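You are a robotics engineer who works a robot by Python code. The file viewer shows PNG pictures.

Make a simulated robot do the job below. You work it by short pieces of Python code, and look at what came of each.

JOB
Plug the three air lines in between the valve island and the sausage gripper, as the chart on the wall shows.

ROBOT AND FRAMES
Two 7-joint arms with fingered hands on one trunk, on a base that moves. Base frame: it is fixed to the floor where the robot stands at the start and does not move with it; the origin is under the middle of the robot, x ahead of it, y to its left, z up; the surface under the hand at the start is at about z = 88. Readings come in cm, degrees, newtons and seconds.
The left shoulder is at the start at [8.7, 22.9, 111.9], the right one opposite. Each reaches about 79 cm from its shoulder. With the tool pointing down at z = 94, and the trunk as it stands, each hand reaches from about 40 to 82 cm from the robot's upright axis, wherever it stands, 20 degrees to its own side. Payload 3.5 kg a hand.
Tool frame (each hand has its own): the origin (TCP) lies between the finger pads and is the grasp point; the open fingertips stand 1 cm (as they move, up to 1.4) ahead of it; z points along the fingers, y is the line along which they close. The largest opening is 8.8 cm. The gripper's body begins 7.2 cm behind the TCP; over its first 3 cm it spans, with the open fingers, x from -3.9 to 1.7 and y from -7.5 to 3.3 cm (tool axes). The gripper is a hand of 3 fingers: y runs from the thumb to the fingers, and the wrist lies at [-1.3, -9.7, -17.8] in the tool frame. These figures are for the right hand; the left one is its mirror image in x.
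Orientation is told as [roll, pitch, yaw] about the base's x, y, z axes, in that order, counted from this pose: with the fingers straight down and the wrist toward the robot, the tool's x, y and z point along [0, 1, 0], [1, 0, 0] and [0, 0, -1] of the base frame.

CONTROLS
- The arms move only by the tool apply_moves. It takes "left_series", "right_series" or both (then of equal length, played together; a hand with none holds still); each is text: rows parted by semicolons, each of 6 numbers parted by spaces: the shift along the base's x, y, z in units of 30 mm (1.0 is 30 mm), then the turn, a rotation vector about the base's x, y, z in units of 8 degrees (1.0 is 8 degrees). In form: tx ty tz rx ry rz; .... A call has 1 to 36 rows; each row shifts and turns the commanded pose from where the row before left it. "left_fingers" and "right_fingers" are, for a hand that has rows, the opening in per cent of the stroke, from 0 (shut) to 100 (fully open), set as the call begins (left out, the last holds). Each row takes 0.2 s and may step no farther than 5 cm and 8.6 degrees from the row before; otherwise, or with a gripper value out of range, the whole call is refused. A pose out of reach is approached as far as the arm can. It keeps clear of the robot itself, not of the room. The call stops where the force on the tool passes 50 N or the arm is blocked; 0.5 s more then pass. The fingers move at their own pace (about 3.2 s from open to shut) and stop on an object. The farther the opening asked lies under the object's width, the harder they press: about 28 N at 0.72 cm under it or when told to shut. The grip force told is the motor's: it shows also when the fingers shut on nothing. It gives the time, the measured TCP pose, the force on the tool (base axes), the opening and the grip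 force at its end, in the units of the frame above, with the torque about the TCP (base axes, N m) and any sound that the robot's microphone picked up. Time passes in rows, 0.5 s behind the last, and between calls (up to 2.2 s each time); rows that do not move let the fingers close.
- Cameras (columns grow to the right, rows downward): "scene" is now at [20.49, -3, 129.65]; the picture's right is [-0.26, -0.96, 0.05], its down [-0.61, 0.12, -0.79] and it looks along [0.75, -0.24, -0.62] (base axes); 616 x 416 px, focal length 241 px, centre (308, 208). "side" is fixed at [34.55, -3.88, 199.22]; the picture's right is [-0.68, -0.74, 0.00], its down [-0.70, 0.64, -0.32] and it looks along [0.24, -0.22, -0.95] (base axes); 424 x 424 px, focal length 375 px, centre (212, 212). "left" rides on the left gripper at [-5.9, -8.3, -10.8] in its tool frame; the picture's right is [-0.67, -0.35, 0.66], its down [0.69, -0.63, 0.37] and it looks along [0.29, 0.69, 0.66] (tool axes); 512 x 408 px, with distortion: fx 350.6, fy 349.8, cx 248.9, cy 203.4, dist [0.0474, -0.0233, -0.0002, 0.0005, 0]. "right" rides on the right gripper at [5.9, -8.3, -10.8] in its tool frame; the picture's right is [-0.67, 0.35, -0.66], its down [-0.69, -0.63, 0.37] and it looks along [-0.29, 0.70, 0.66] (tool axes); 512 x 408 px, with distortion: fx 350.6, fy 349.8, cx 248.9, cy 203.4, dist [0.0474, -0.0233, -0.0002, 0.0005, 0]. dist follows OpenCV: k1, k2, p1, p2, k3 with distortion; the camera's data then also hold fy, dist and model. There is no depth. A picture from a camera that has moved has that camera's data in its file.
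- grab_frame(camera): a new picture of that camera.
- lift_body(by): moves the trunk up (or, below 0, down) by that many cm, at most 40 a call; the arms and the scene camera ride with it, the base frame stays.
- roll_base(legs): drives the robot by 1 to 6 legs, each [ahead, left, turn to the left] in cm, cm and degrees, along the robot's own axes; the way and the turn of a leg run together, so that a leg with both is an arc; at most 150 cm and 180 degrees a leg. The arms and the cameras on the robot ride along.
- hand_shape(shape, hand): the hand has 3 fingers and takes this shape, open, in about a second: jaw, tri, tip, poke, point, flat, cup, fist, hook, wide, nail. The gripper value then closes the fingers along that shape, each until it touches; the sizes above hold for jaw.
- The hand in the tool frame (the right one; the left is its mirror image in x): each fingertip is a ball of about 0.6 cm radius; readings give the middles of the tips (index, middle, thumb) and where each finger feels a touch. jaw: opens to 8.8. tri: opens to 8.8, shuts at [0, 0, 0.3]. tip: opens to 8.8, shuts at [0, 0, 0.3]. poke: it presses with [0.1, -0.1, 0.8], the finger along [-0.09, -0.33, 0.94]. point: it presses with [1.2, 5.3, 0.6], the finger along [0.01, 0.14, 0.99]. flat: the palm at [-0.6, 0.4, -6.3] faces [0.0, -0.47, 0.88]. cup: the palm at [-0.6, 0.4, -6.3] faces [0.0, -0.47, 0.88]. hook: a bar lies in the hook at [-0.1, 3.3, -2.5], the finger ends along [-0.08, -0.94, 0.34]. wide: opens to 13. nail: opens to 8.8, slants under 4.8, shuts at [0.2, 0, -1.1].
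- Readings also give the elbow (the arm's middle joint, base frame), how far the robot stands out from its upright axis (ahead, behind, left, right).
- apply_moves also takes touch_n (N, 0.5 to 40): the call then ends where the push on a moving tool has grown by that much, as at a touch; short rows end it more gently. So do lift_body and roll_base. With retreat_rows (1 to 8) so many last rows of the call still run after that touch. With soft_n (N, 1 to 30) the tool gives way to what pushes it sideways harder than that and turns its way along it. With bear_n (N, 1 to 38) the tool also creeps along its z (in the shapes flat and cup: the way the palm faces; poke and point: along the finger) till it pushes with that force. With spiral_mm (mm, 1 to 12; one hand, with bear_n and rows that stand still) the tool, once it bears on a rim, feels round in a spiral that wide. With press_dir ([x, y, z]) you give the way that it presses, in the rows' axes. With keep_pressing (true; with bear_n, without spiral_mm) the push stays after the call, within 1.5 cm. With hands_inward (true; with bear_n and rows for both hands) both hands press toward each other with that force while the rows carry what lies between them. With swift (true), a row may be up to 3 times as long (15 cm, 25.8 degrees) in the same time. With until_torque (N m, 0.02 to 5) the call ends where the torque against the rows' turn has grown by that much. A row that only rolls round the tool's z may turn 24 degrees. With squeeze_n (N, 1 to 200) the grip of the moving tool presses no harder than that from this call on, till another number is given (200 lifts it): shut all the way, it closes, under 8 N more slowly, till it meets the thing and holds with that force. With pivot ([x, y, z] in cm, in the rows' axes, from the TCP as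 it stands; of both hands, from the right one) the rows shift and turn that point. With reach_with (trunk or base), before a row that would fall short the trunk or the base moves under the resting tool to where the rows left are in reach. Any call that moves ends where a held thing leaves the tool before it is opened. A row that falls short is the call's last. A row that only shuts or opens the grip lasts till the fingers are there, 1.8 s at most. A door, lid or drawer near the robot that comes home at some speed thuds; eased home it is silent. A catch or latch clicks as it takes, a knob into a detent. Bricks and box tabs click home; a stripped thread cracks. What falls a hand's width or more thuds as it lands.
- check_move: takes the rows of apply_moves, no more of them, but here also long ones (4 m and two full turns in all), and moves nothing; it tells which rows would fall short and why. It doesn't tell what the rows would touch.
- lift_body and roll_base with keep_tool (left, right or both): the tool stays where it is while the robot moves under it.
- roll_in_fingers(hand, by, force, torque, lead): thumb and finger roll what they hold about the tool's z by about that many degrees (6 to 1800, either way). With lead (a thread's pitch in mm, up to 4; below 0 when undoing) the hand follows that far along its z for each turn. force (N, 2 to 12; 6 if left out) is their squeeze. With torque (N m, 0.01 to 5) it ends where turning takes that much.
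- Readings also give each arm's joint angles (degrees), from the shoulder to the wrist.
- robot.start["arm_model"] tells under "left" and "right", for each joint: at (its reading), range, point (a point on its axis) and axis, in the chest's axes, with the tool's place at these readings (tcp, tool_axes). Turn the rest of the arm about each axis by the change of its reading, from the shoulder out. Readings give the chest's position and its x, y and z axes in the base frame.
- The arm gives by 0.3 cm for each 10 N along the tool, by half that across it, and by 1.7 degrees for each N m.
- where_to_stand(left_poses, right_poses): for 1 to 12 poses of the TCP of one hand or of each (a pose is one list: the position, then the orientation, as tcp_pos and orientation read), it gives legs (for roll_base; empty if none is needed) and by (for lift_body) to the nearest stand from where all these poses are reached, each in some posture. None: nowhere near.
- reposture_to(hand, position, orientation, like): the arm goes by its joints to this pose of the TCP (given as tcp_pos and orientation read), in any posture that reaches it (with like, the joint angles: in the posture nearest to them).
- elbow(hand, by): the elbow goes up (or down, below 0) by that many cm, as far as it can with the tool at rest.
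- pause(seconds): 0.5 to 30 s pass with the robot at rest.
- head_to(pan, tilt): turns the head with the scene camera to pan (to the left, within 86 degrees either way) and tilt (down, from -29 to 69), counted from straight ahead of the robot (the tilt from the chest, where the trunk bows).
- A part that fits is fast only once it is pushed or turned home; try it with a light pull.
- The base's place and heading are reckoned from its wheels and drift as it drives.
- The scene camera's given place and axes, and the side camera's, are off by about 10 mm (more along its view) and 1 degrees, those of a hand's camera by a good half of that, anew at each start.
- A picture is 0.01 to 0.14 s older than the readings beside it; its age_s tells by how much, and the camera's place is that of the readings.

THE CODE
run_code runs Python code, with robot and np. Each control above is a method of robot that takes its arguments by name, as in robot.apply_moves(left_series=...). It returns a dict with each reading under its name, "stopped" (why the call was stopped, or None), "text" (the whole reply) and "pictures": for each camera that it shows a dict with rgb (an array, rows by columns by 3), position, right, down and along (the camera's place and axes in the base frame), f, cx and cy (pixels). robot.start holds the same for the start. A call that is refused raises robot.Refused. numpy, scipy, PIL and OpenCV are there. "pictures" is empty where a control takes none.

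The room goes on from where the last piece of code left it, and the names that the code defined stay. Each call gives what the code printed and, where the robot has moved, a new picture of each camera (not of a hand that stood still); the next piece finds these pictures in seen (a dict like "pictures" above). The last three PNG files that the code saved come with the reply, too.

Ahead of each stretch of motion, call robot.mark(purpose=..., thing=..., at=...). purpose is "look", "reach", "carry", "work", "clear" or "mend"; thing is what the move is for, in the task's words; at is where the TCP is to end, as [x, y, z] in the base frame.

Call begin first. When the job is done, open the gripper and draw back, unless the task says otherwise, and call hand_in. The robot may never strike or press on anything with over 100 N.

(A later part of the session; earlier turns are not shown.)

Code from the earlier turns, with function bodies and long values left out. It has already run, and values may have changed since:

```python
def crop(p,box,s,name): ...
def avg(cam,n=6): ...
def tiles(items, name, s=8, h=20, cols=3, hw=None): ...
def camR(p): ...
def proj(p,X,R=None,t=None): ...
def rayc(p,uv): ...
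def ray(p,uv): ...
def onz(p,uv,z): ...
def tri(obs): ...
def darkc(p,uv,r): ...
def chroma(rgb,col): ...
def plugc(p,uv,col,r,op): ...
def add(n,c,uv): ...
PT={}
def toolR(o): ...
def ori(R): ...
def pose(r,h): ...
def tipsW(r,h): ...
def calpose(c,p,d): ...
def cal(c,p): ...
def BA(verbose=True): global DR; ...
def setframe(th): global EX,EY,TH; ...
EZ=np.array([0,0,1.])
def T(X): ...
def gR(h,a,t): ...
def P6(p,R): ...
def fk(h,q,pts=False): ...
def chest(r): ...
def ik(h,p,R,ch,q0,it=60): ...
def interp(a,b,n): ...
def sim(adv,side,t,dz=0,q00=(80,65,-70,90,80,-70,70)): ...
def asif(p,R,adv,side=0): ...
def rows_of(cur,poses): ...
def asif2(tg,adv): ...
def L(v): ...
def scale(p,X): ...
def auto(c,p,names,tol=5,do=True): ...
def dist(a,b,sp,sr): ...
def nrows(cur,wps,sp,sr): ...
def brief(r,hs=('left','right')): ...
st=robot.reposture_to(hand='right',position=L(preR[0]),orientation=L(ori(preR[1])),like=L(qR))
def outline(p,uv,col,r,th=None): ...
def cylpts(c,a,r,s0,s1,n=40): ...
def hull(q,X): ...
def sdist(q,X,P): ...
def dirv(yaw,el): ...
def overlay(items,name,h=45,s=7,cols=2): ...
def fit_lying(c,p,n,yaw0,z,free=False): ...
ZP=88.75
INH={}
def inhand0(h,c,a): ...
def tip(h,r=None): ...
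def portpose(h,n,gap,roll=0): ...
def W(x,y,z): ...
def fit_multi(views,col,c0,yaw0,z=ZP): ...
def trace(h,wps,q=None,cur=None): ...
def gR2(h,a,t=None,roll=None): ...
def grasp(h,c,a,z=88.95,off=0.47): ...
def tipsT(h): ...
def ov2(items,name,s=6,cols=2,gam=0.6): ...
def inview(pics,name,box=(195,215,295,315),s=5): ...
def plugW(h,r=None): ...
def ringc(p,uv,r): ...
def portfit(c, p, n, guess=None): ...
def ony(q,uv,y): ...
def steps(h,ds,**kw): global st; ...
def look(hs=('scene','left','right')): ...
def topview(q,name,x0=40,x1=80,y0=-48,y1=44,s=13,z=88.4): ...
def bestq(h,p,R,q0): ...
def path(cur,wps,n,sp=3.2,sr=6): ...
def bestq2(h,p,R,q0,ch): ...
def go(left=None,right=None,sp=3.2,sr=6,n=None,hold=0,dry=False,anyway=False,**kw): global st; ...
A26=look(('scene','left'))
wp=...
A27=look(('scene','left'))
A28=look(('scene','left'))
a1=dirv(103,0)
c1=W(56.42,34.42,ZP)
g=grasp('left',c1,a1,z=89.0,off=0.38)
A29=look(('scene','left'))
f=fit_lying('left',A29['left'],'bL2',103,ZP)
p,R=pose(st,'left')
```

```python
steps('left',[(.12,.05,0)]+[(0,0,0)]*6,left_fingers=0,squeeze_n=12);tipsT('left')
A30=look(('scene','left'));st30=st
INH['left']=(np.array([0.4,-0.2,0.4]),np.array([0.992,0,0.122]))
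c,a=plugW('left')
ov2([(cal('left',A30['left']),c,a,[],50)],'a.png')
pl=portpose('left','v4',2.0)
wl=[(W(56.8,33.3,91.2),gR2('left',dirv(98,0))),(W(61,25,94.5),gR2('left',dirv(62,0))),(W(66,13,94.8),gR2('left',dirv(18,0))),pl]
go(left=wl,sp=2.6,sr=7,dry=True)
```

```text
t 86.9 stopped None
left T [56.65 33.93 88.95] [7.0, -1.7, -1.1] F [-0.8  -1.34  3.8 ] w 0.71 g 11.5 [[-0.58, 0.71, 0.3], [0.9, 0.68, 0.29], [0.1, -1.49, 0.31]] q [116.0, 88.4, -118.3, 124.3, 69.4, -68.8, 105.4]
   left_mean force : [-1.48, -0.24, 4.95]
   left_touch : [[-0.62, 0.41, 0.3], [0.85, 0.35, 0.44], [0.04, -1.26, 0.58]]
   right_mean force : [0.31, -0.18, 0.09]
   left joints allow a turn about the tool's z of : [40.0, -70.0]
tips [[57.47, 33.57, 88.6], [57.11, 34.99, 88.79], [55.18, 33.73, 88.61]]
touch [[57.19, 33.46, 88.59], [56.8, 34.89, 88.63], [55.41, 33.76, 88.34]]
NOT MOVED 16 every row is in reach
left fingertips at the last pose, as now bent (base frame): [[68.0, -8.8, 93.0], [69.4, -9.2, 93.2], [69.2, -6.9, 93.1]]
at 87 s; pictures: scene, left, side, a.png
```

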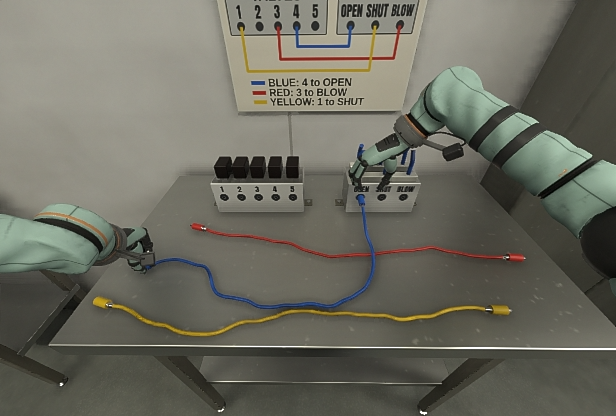

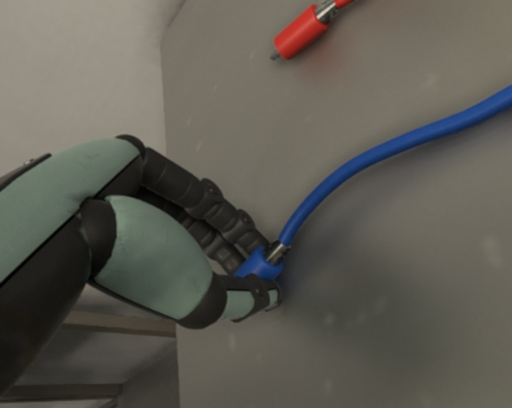

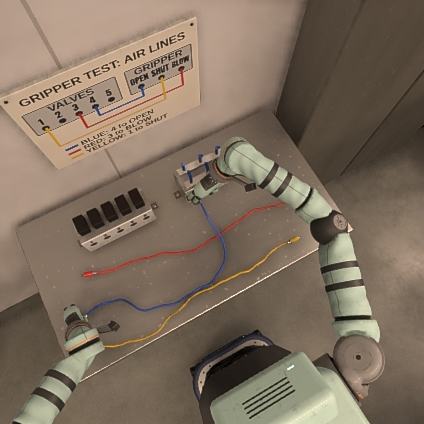

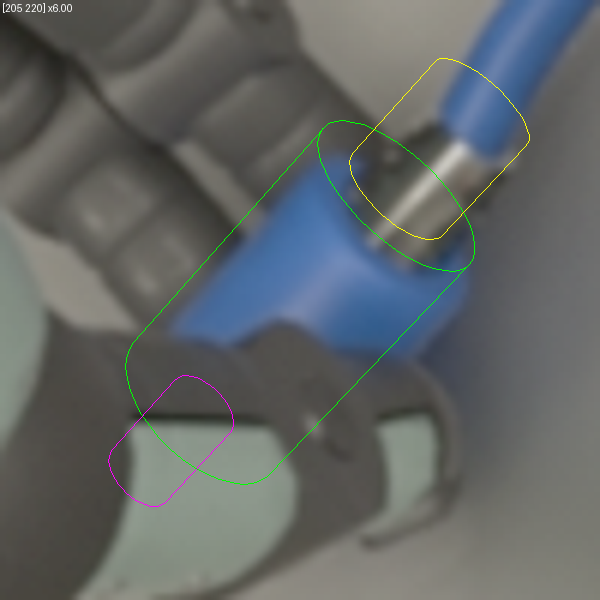

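```python
INH['left']=(np.array([0.52,-0.4,0.4]),np.array([0.992,0,0.122]))
pl=portpose('left','v4',2.0)
wl=[(W(57.2,33.3,91.2),gR2('left',dirv(98,0))),(W(63,26,94.8),gR2('left',dirv(65,0))),(W(66.8,13.5,94.8),gR2('left',dirv(20,0))),pl]
robot.mark(purpose='carry',thing='blue air line to valve port 4',at=L(pl[0]))
go(left=wl,sp=2.6,sr=7);print(T(pl[0]))
A31=look();st31=st
c,a=plugW('left')
ov2([(cal('left',A31['left']),c,a,[],50),(cal('right',A31['right']),c,a,tipsW(st,'left'),45),(cal('scene',A31['scene']),c,a,tipsW(st,'left'),15)],'a.png',cols=3)
topview(cal('scene',A31['scene']),'b.png')
```

```text
t 90.7 stopped None
left T [68.47  8.4  93.25] [7.1, -0.6, -104.2] F [-0.97 -0.24 -0.1 ] w 0.62 g 11.9 [[-0.66, 0.7, 0.43], [0.9, 0.68, 0.29], [0.0, -1.52, 0.25]] q [99.2, 46.9, -80.0, 65.8, 144.8, -69.5, -42.5]
   left_touch : [[-0.6, 0.42, 0.35], [0.9, 0.43, 0.44], [0.0, -1.09, 0.27]]
   left joints allow a turn about the tool's z of : [30.0, -40.0]
[68.56  8.54 93.29]
at 91 s; pictures: scene, left, side, a.png, b.png
```

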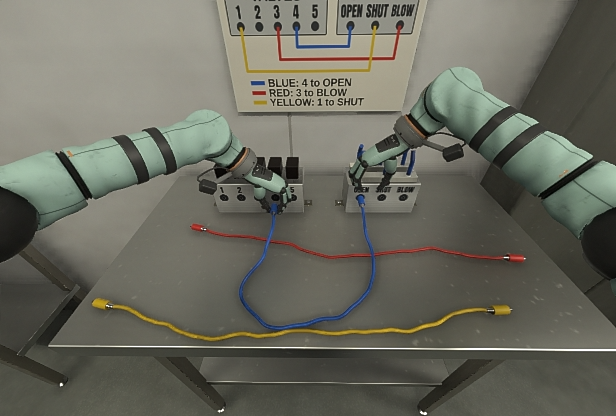

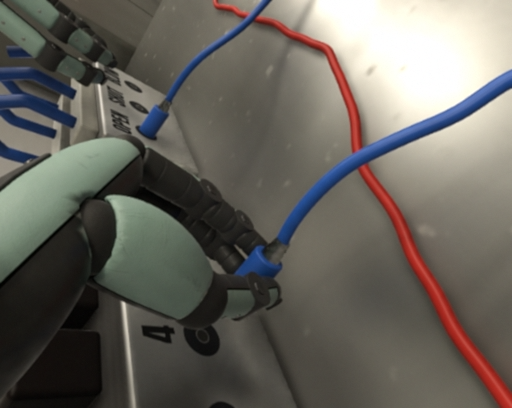

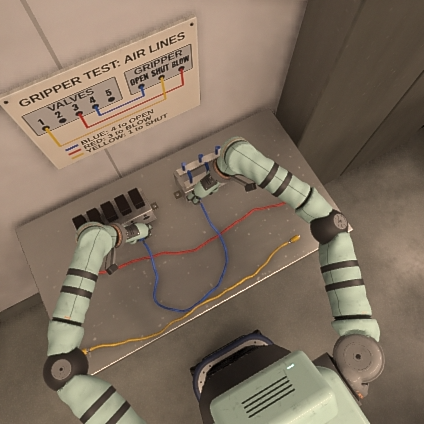

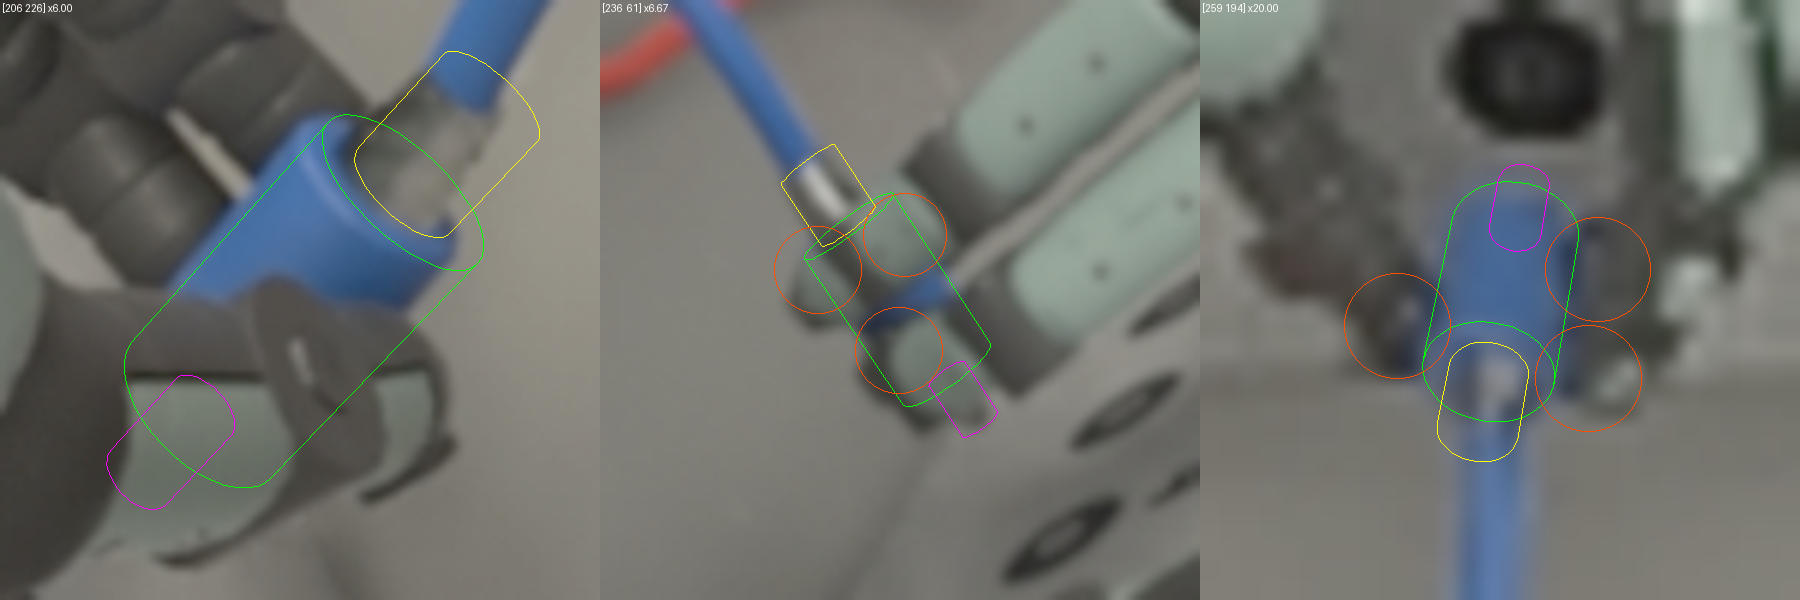

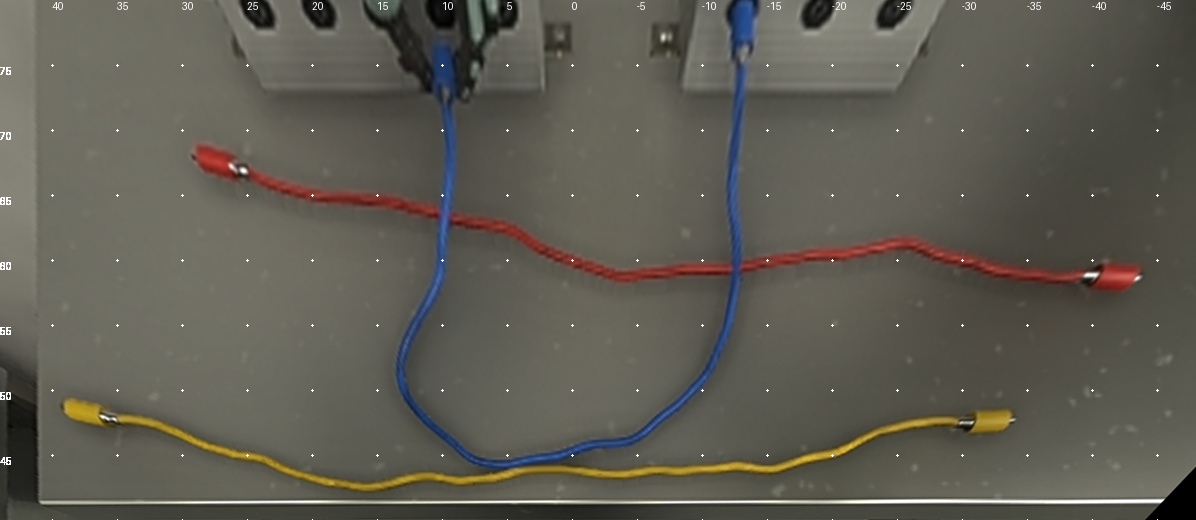

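```python
for cam in('scene','right','left'): portfit(cam,A31[cam],'v4')
print(T(tip('left')[0]),T(tip('left')[1]),T(PT['v4']))
print(ony(cal('right',A31['right']),(236+203/6.67,61+168/6.67),8.8),ony(cal('right',A31['right']),(314.7,122.8),8.94))
```

```text
scene v4 dy,dz,r [ 0.01 -0.    0.97] [275.56 197.76] 40 0.14
right v4 dy,dz,r [-0.31  0.13  1.05] [305.33 141.95] 83 0.11
left v4 dy,dz,r [0.05 0.25 1.08] [201.15 335.02] 135 0.73
[71.17  8.79 92.92] [ 1. -0.  0.] [73.26  8.94 92.95]
[66.77  8.8  92.82] [72.04  8.94 94.82]
at 91 s; pictures: none, as the robot has not moved
```

```python
robot.mark(purpose='work',thing='blue air line into valve port 4',at=L(PT['v4']-1.7*EX+0.3*EZ))
steps('left',[(.5,.1,.02),(.5,.08,.02),(.5,0,0),(.3,0,0)]+[(.15,0,0)]*8,touch_n=5)
A32=look();st32=st
inview([A31['left'],A32['left']],'a.png',box=(205,215,305,315));inview([A31['right'],A32['right']],'b.png',box=(240,70,350,170),s=6);inview([A31['scene'],A32['scene']],'c.png',box=(255,180,295,220),s=15)
```

```text
t 93.6 stopped stopped in row 11 (left hand): the force on the tool changed by as much as was asked; the commanded pose now lies on the row's line, as far along as the tool got
left T [71.07  8.57 93.32] [7.1, -0.6, -104.2] F [-1.04 -0.78 -0.8 ] w 0.7 g 11.9 [[-0.48, 0.75, 0.21], [1.03, 0.68, 0.28], [0.02, -1.51, 0.26]] q [96.4, 40.9, -71.3, 54.1, 142.3, -78.4, -42.8]
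   left_touch : [[-0.57, 0.33, 0.3], [0.88, 0.42, 0.4], [0.06, -1.12, 0.3]]
   left joints allow a turn about the tool's z of : [20.0, -180.0]
   stopped in row 11 (left hand) : the force on the tool changed by as much as was asked; the commanded pose now lies on the row's line, as far along as the tool got
at 94 s; pictures: scene, left, side, a.png, b.png, c.png
```

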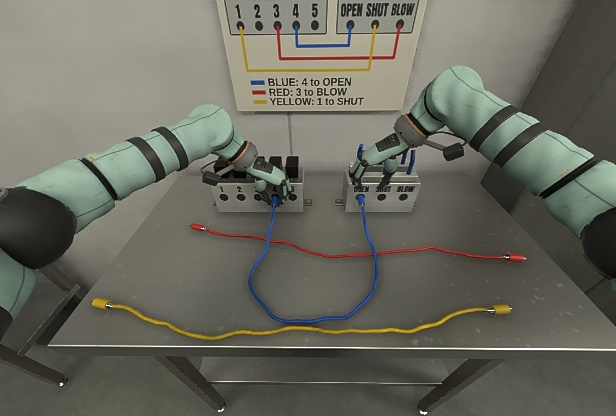

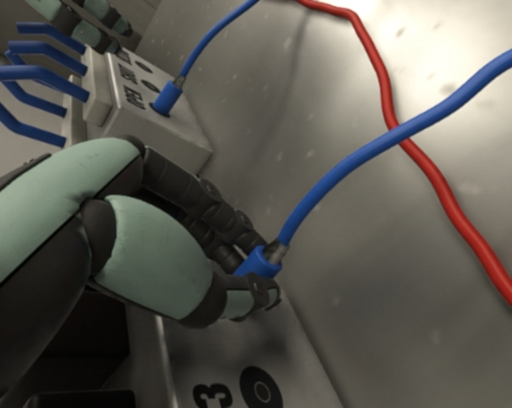

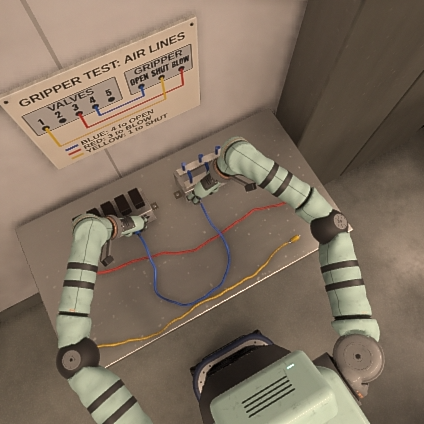

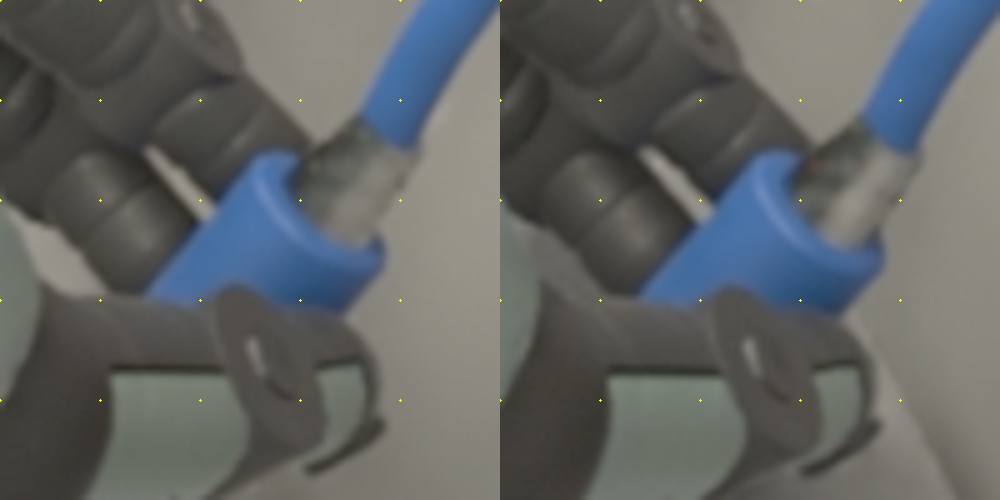

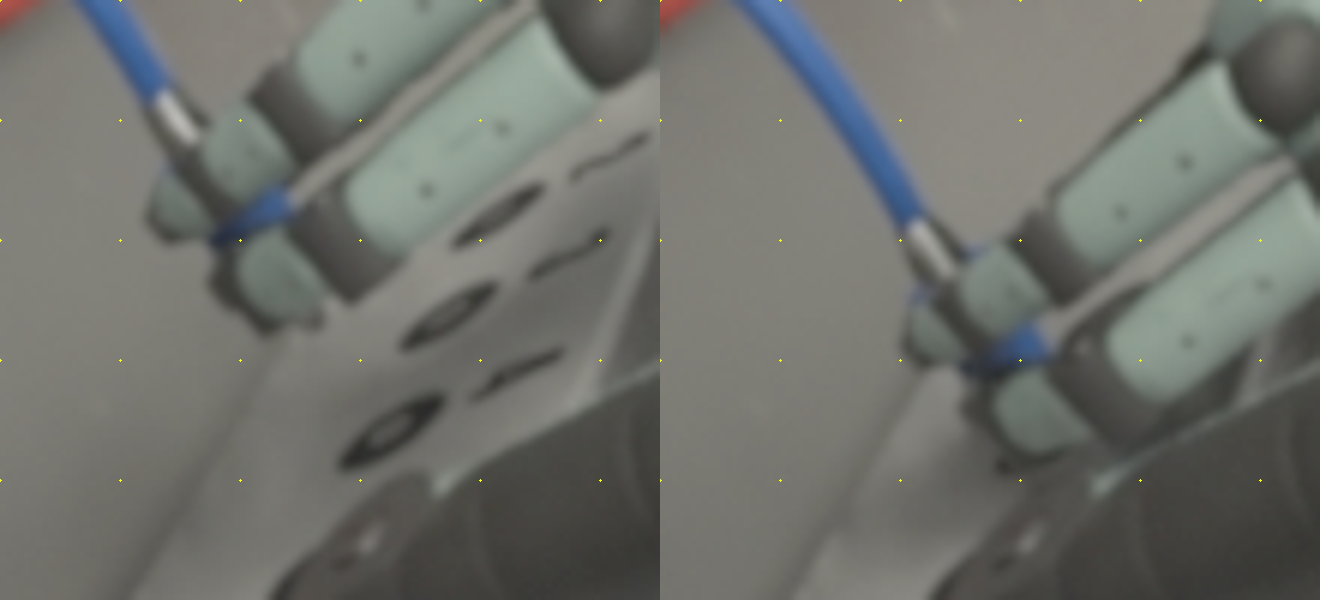

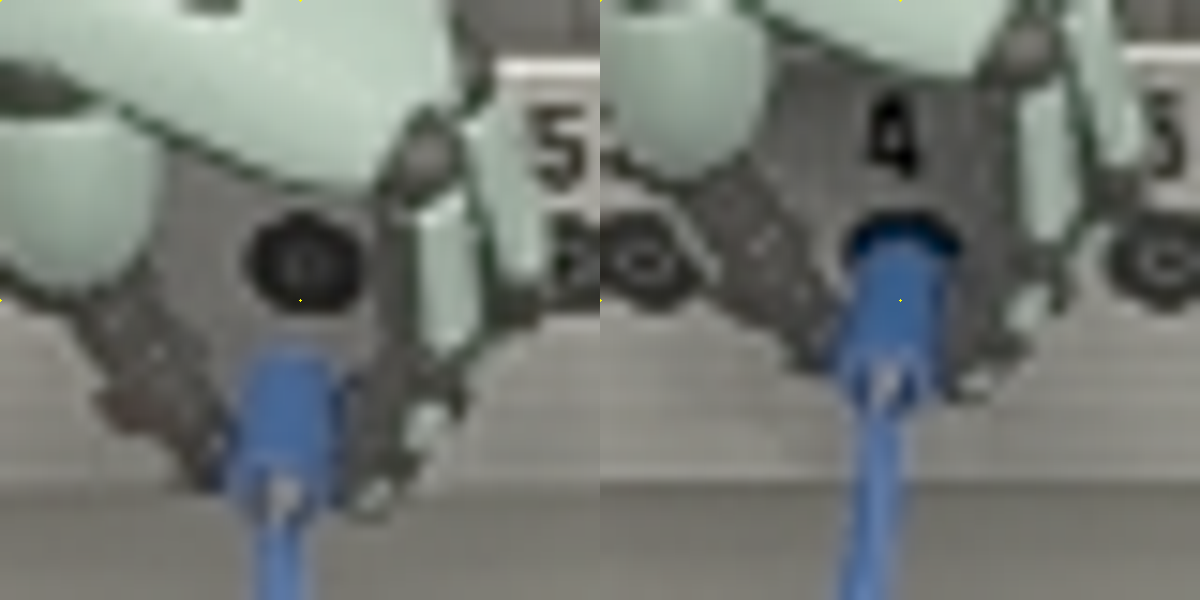

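```python
steps('left',[(0,-.01,-.03)]*4+[(0,0,0)]*5,bear_n=14,press_dir=L(EX),squeeze_n=19)
A33=look();st33=st
inview([A32['left'],A33['left']],'a.png',box=(205,215,305,315));inview([A32['right'],A33['right']],'b.png',box=(240,70,350,170),s=6);inview([A32['scene'],A33['scene']],'c.png',box=(255,180,295,220),s=15)
```

```text
t 95.8 stopped None
left T [71.59  8.51 93.38] [7.0, -0.7, -104.2] F [-9.84 -1.45  0.9 ] w 0.48 g 18.9 [[-0.61, 0.67, 0.42], [0.92, 0.66, 0.2], [-0.2, -1.32, 0.35]] q [96.7, 38.8, -70.8, 49.8, 143.1, -80.3, -44.2]
   left_mean force : [-8.18, 1.35, 0.74]
   left_touch : [[-0.67, 0.42, 0.28], [0.89, 0.37, 0.41], [-0.23, -1.13, 0.26]]
   right_mean force : [-0.19, -0.11, -0.13]
   left joints allow a turn about the tool's z of : [10.0, -180.0]
at 96 s; pictures: scene, left, side, a.png, b.png, c.png
```

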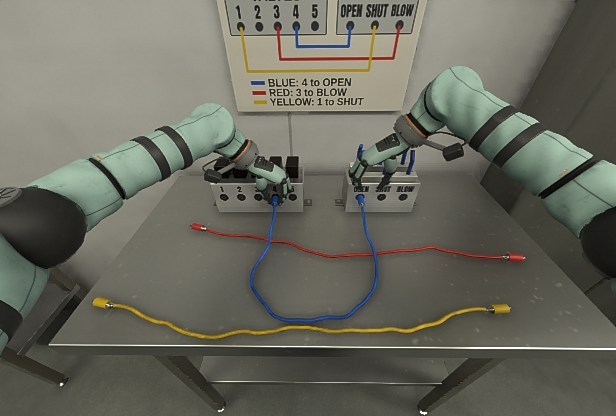

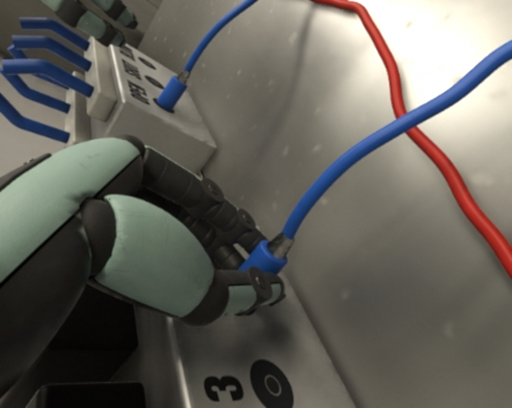

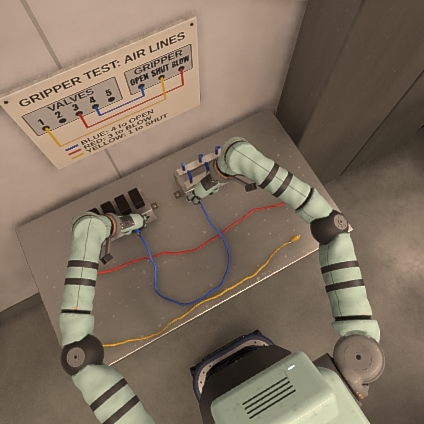

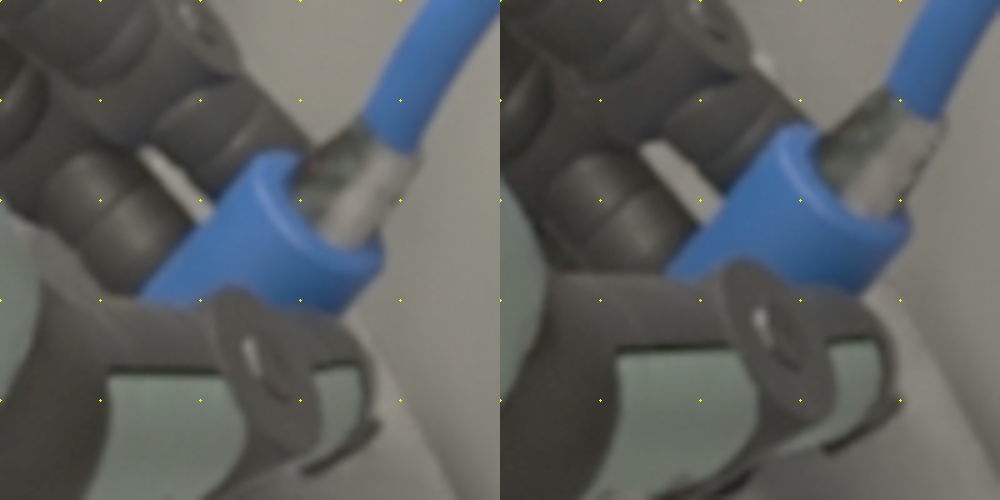

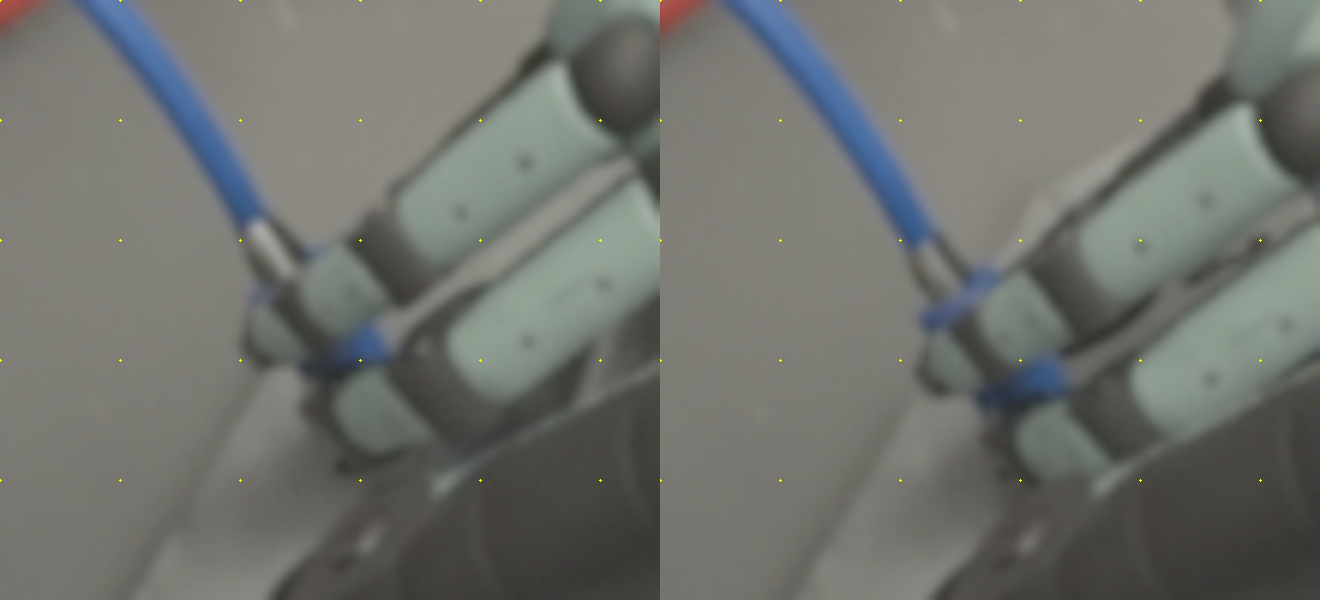

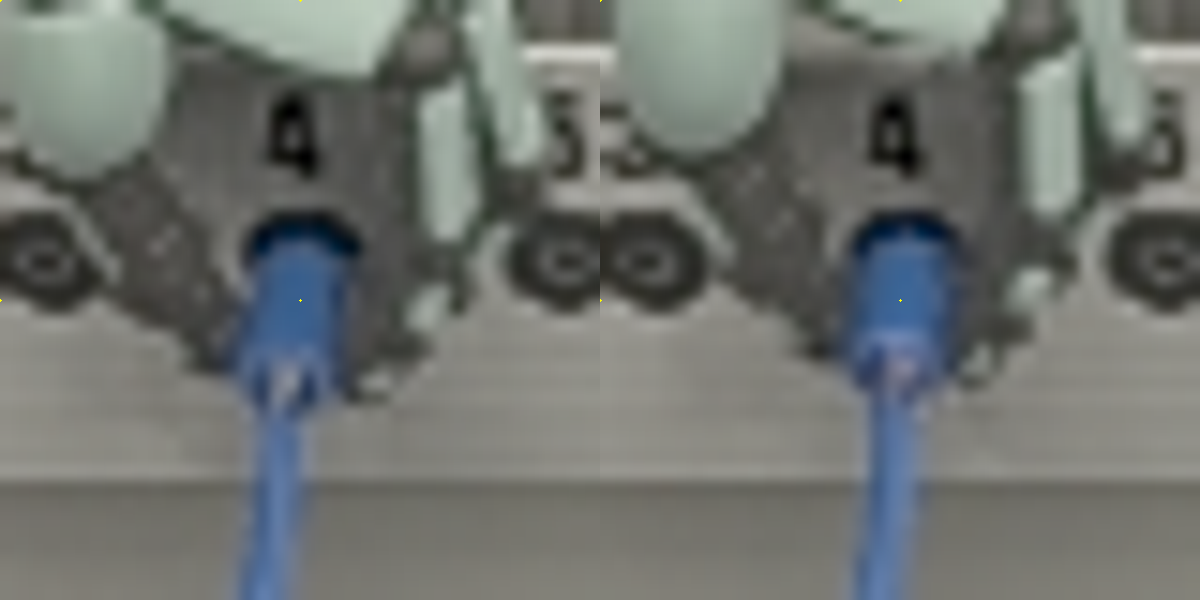

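```python
steps('left',[(0,.05,-.04),(0,.05,-.04),(0,.03,-.02),(0,0,0),(0,0,0)],bear_n=16,press_dir=L(EX),squeeze_n=21)
A34=look();st34=st
inview([A33['left'],A34['left']],'a.png',box=(205,215,305,315));inview([A33['right'],A34['right']],'b.png',box=(240,70,350,170),s=6);inview([A33['scene'],A34['scene']],'c.png',box=(255,180,295,220),s=15)
```

```text
t 97.0 stopped None
left T [71.89  8.63 93.32] [7.1, -0.7, -104.2] F [-10.23  -1.55   2.  ] w 0.57 g 20.8 [[-0.56, 0.67, 0.3], [0.76, 0.83, 0.25], [-0.16, -1.39, 0.3]] q [96.7, 38.0, -70.4, 47.8, 143.5, -81.1, -45.0]
   left_mean force : [-9.07, 1.75, 1.8]
   left_touch : [[-0.61, 0.36, 0.28], [0.87, 0.36, 0.46], [-0.1, -1.1, 0.32]]
   right_mean force : [0.24, -0.06, 0.03]
   left joints allow a turn about the tool's z of : [10.0, -170.0]
   heard : snap
at 97 s; pictures: scene, left, side, a.png, b.png, c.png
```

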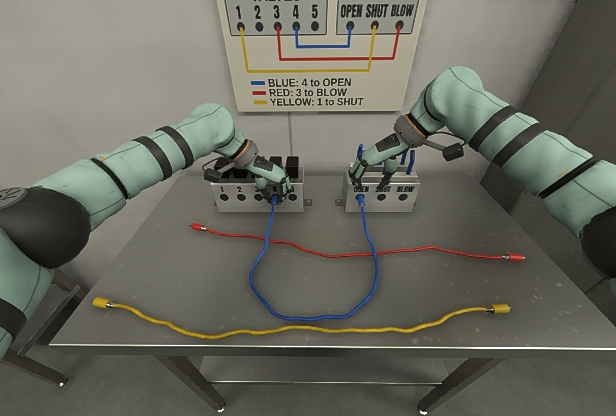

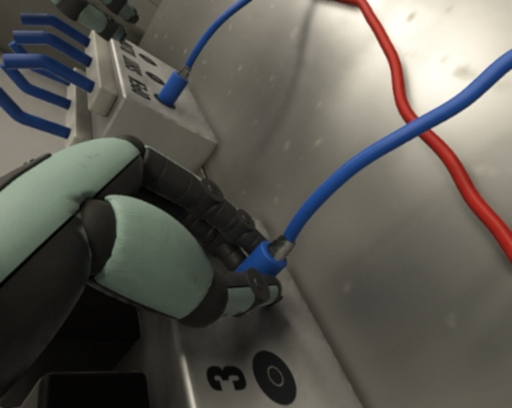

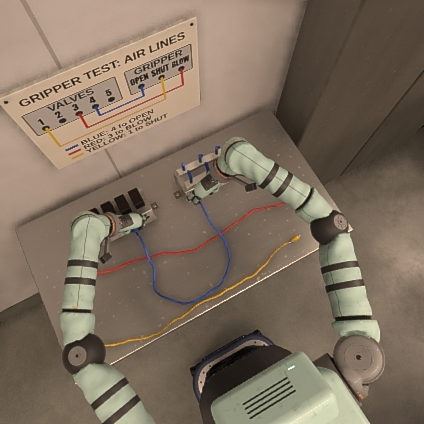

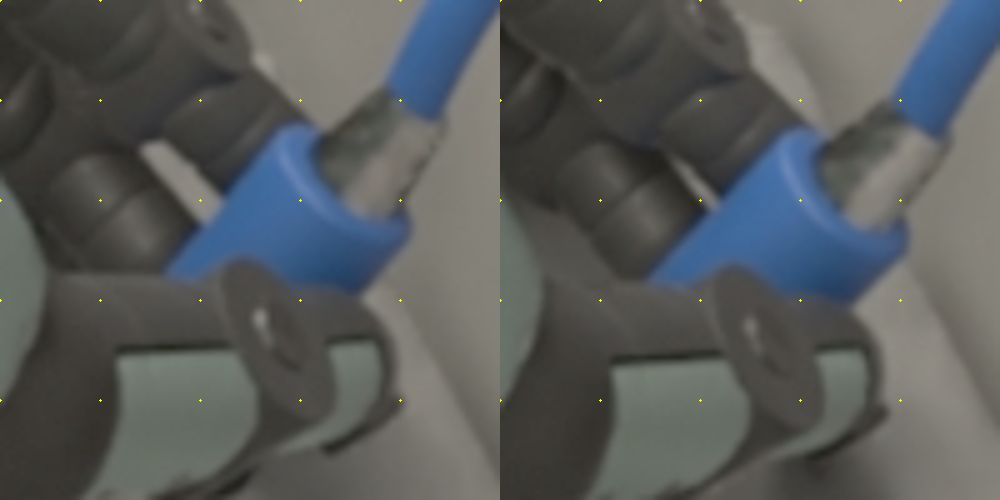

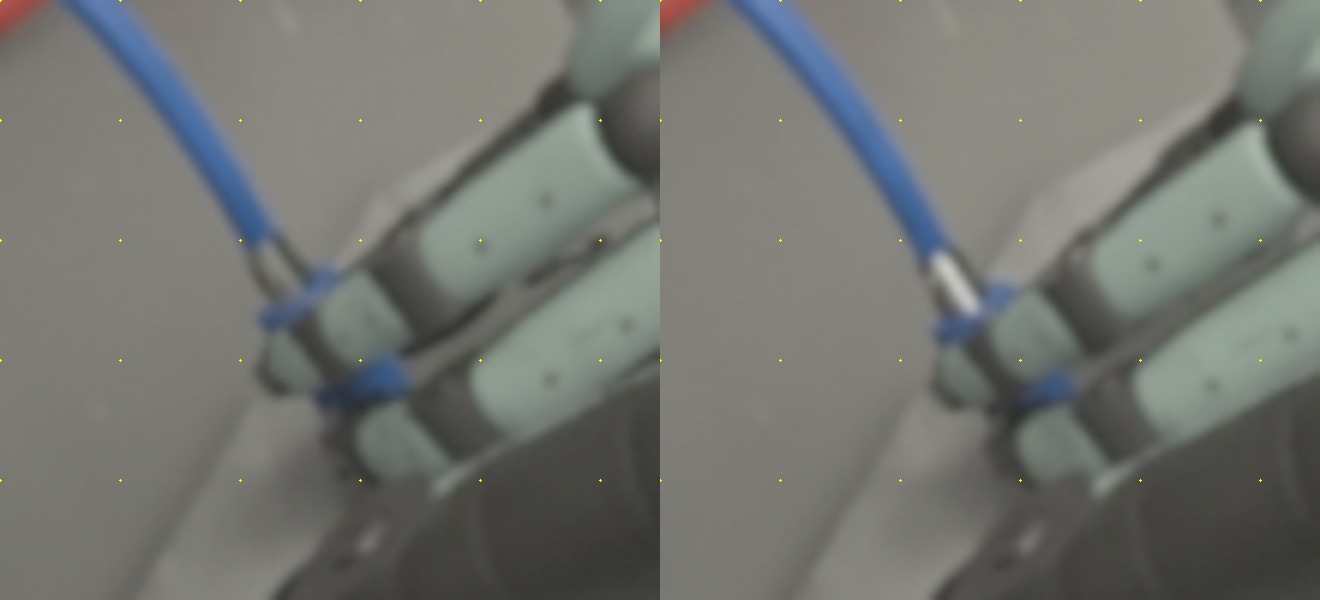

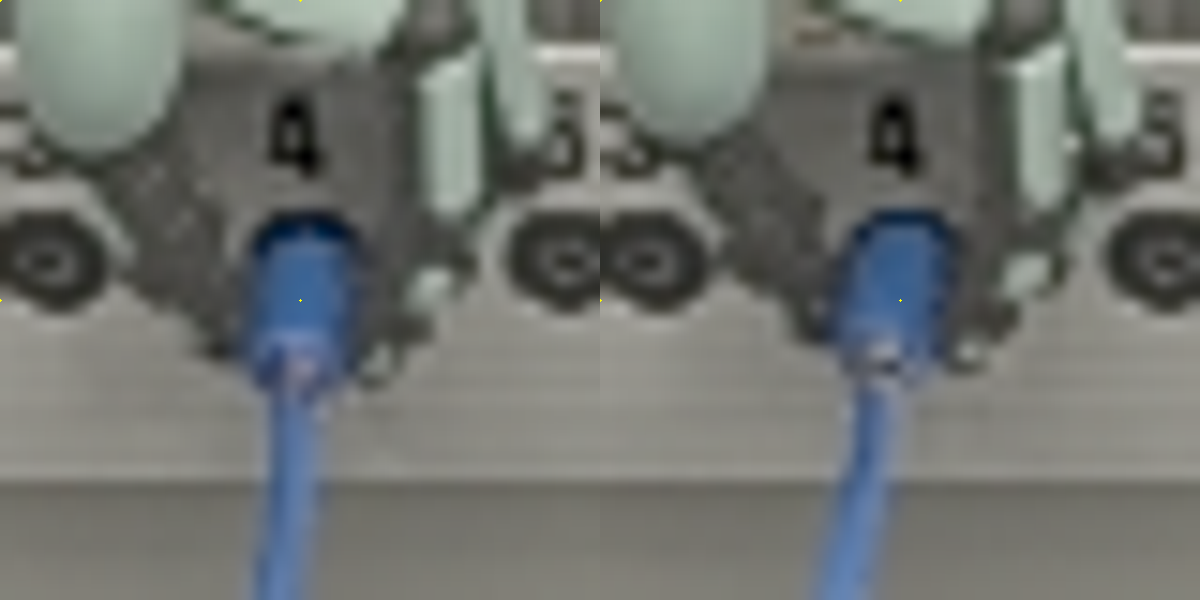

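```python
robot.mark(purpose='work',thing='blue air line in valve port 4, light pull',at=L(np.array(st['left_tcp_pos'])-1.0*EX))
steps('left',[(-.3,0,.04),(-.3,-.02,.04),(-.25,-.02,.02),(-.2,0,0),(0,0,0),(0,0,0)],squeeze_n=14)
A35=look();st35=st
inview([A34['right'],A35['right']],'b.png',box=(240,70,350,170),s=6)
qs=cal('scene',A35['scene'])
cL,yL_,o1=fit_multi([qs],'r',onz(qs,(197,227),ZP),72);cR_,yR_,o2=fit_multi([qs],'r',onz(qs,(517,258),ZP),-90);overlay(o1+o2,'a.png',s=5)
```

```text
t 98.3 stopped None
left T [71.34  8.66 93.26] [7.1, -0.5, -104.1] F [ 4.85 -0.01 -0.1 ] w 0.57 g 14.0 [[-0.52, 0.59, 0.28], [0.9, 0.76, 0.46], [0.46, -1.57, 0.39]] q [96.2, 40.8, -70.7, 53.8, 141.8, -78.7, -42.7]
   left_mean force : [5.32, -0.83, 0.03]
   left_touch : [[-0.32, 0.26, 0.26], [0.88, 0.42, 0.4], [0.37, -1.11, 0.3]]
   right_mean force : [-0.02, 0.27, 0.06]
   left joints allow a turn about the tool's z of : [20.0, -180.0]
r [67.19 26.86 88.75] 80.66560259738266
r [ 58.41 -41.44  88.75] -95.48321307053604
at 98 s; pictures: scene, left, side, b.png, a.png
```

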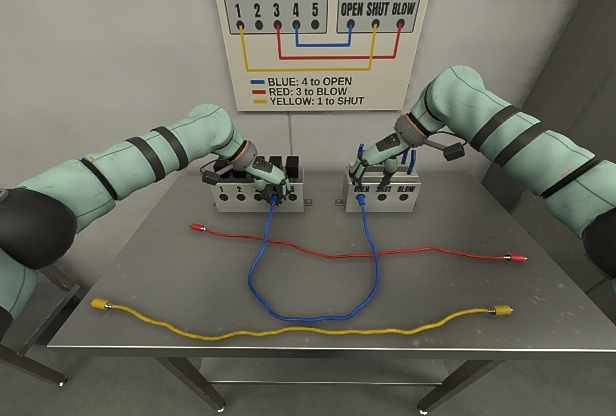

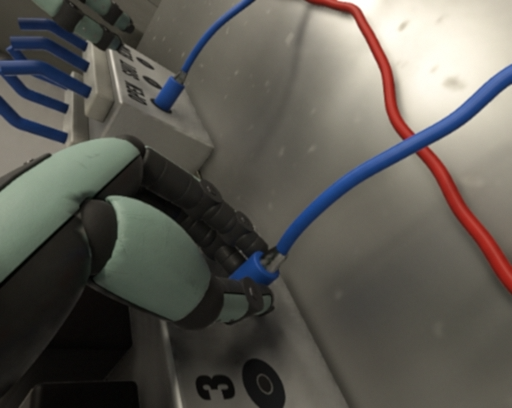

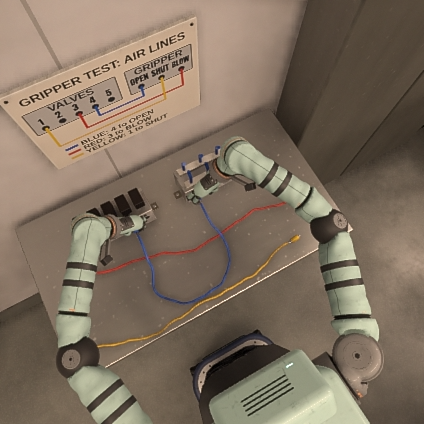

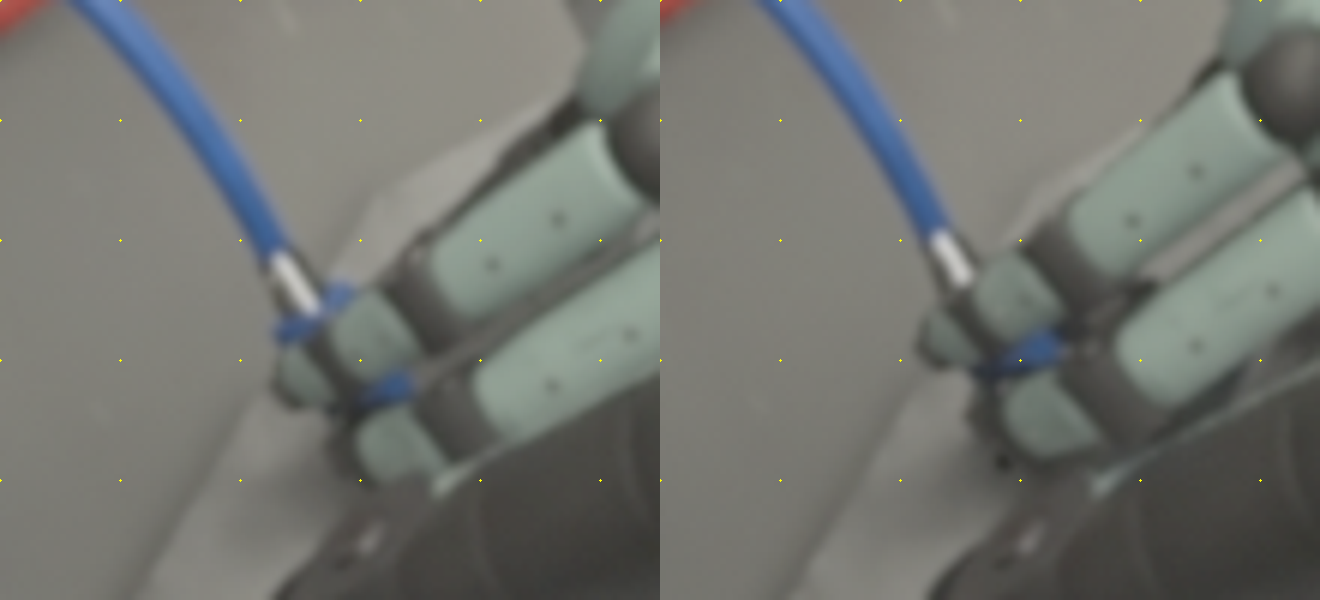

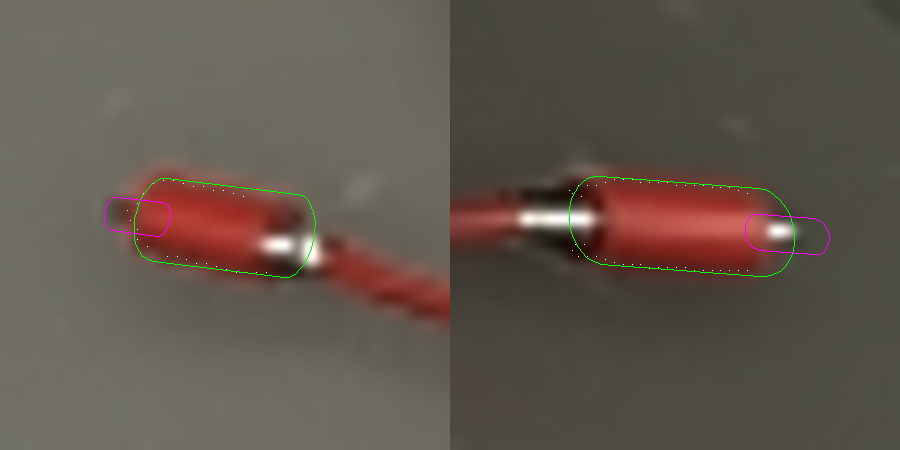

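```python
robot.mark(purpose='clear',thing='blue air line in valve port 4',at=L(np.array(st['left_tcp_pos'])+W(0,0,2.5)))
steps('left',[(.15,0,0),(.05,0,0),(0,0,.1),(-.1,0,.7),(-.4,0,1.7)],left_fingers=38)
PT['rL2']=cL;PT['rR2']=cR_
hL=grasp('left',cL,dirv(80,0),z=93);hR=grasp('right',cR_,dirv(-95,0),z=93)
robot.mark(purpose='reach',thing='red air line, both plugs',at=L(hL[0]))
go(left=[(W(67.5,15,97.5),gR2('left',dirv(30,0))),hL],right=[(W(64,-22,98.5),gR2('right',dirv(-35,0))),hR],sp=3,sr=7,right_fingers=38)
A36=look();st36=st
fl=fit_lying('left',A36['left'],'rL2',80,ZP);fr=fit_lying('right',A36['right'],'rR2',-95,88.7);overlay([fl,fr],'a.png',h=55,s=5)
crop(A36['scene'],(200,170,430,230),5,'b.png');print(T(hL[0]),T(hR[0]))
```

```text
t 100.4 stopped None
left T [70.71  8.77 96.01] [7.1, -0.5, -104.2] F [ 0.12 -0.07  0.1 ] w 3.29 g 0.1 [[-0.5, 2.28, 0.31], [0.91, 2.34, 0.33], [0.0, -2.42, 0.32]] q [98.2, 42.1, -69.9, 55.1, 142.9, -81.3, -39.9]
   left joints allow a turn about the tool's z of : [20.0, -180.0]
t 103.9 stopped None
left T [67.24 26.56 92.82] [6.9, -1.7, -24.3] F [ 0.07  0.12 -0.8 ] w 3.29 g 0.1 [[-0.5, 2.28, 0.31], [0.91, 2.34, 0.33], [0.0, -2.42, 0.32]] q [104.8, 74.4, -95.8, 100.9, 83.2, -57.8, 65.5]
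right T [ 58.66 -41.09  93.12] [-6.9, -1.9, -19.0] F [-0.32  0.02  0.6 ] w 3.33 g 0.0 [[0.49, 2.21, 0.31], [-0.9, 2.36, 0.28], [0.01, -2.42, 0.31]] q [63.7, 99.3, -54.5, 113.3, 83.3, -65.4, 65.5]
   left joints allow a turn about the tool's z of : [120.0, -110.0]
   right joints allow a turn about the tool's z of : [70.0, -120.0]
rL2 [67.05 26.5  88.75] [72.82  0.74  2.52] 115 0.5861864669702473
rR2 [ 58.67 -41.45  88.7 ] [-94.62   0.74   2.52] 143 0.3335538450039333
[67.21 26.38 93.  ] [ 58.55 -40.98  93.  ]
at 104 s; pictures: scene, right, left, side, a.png, b.png
```

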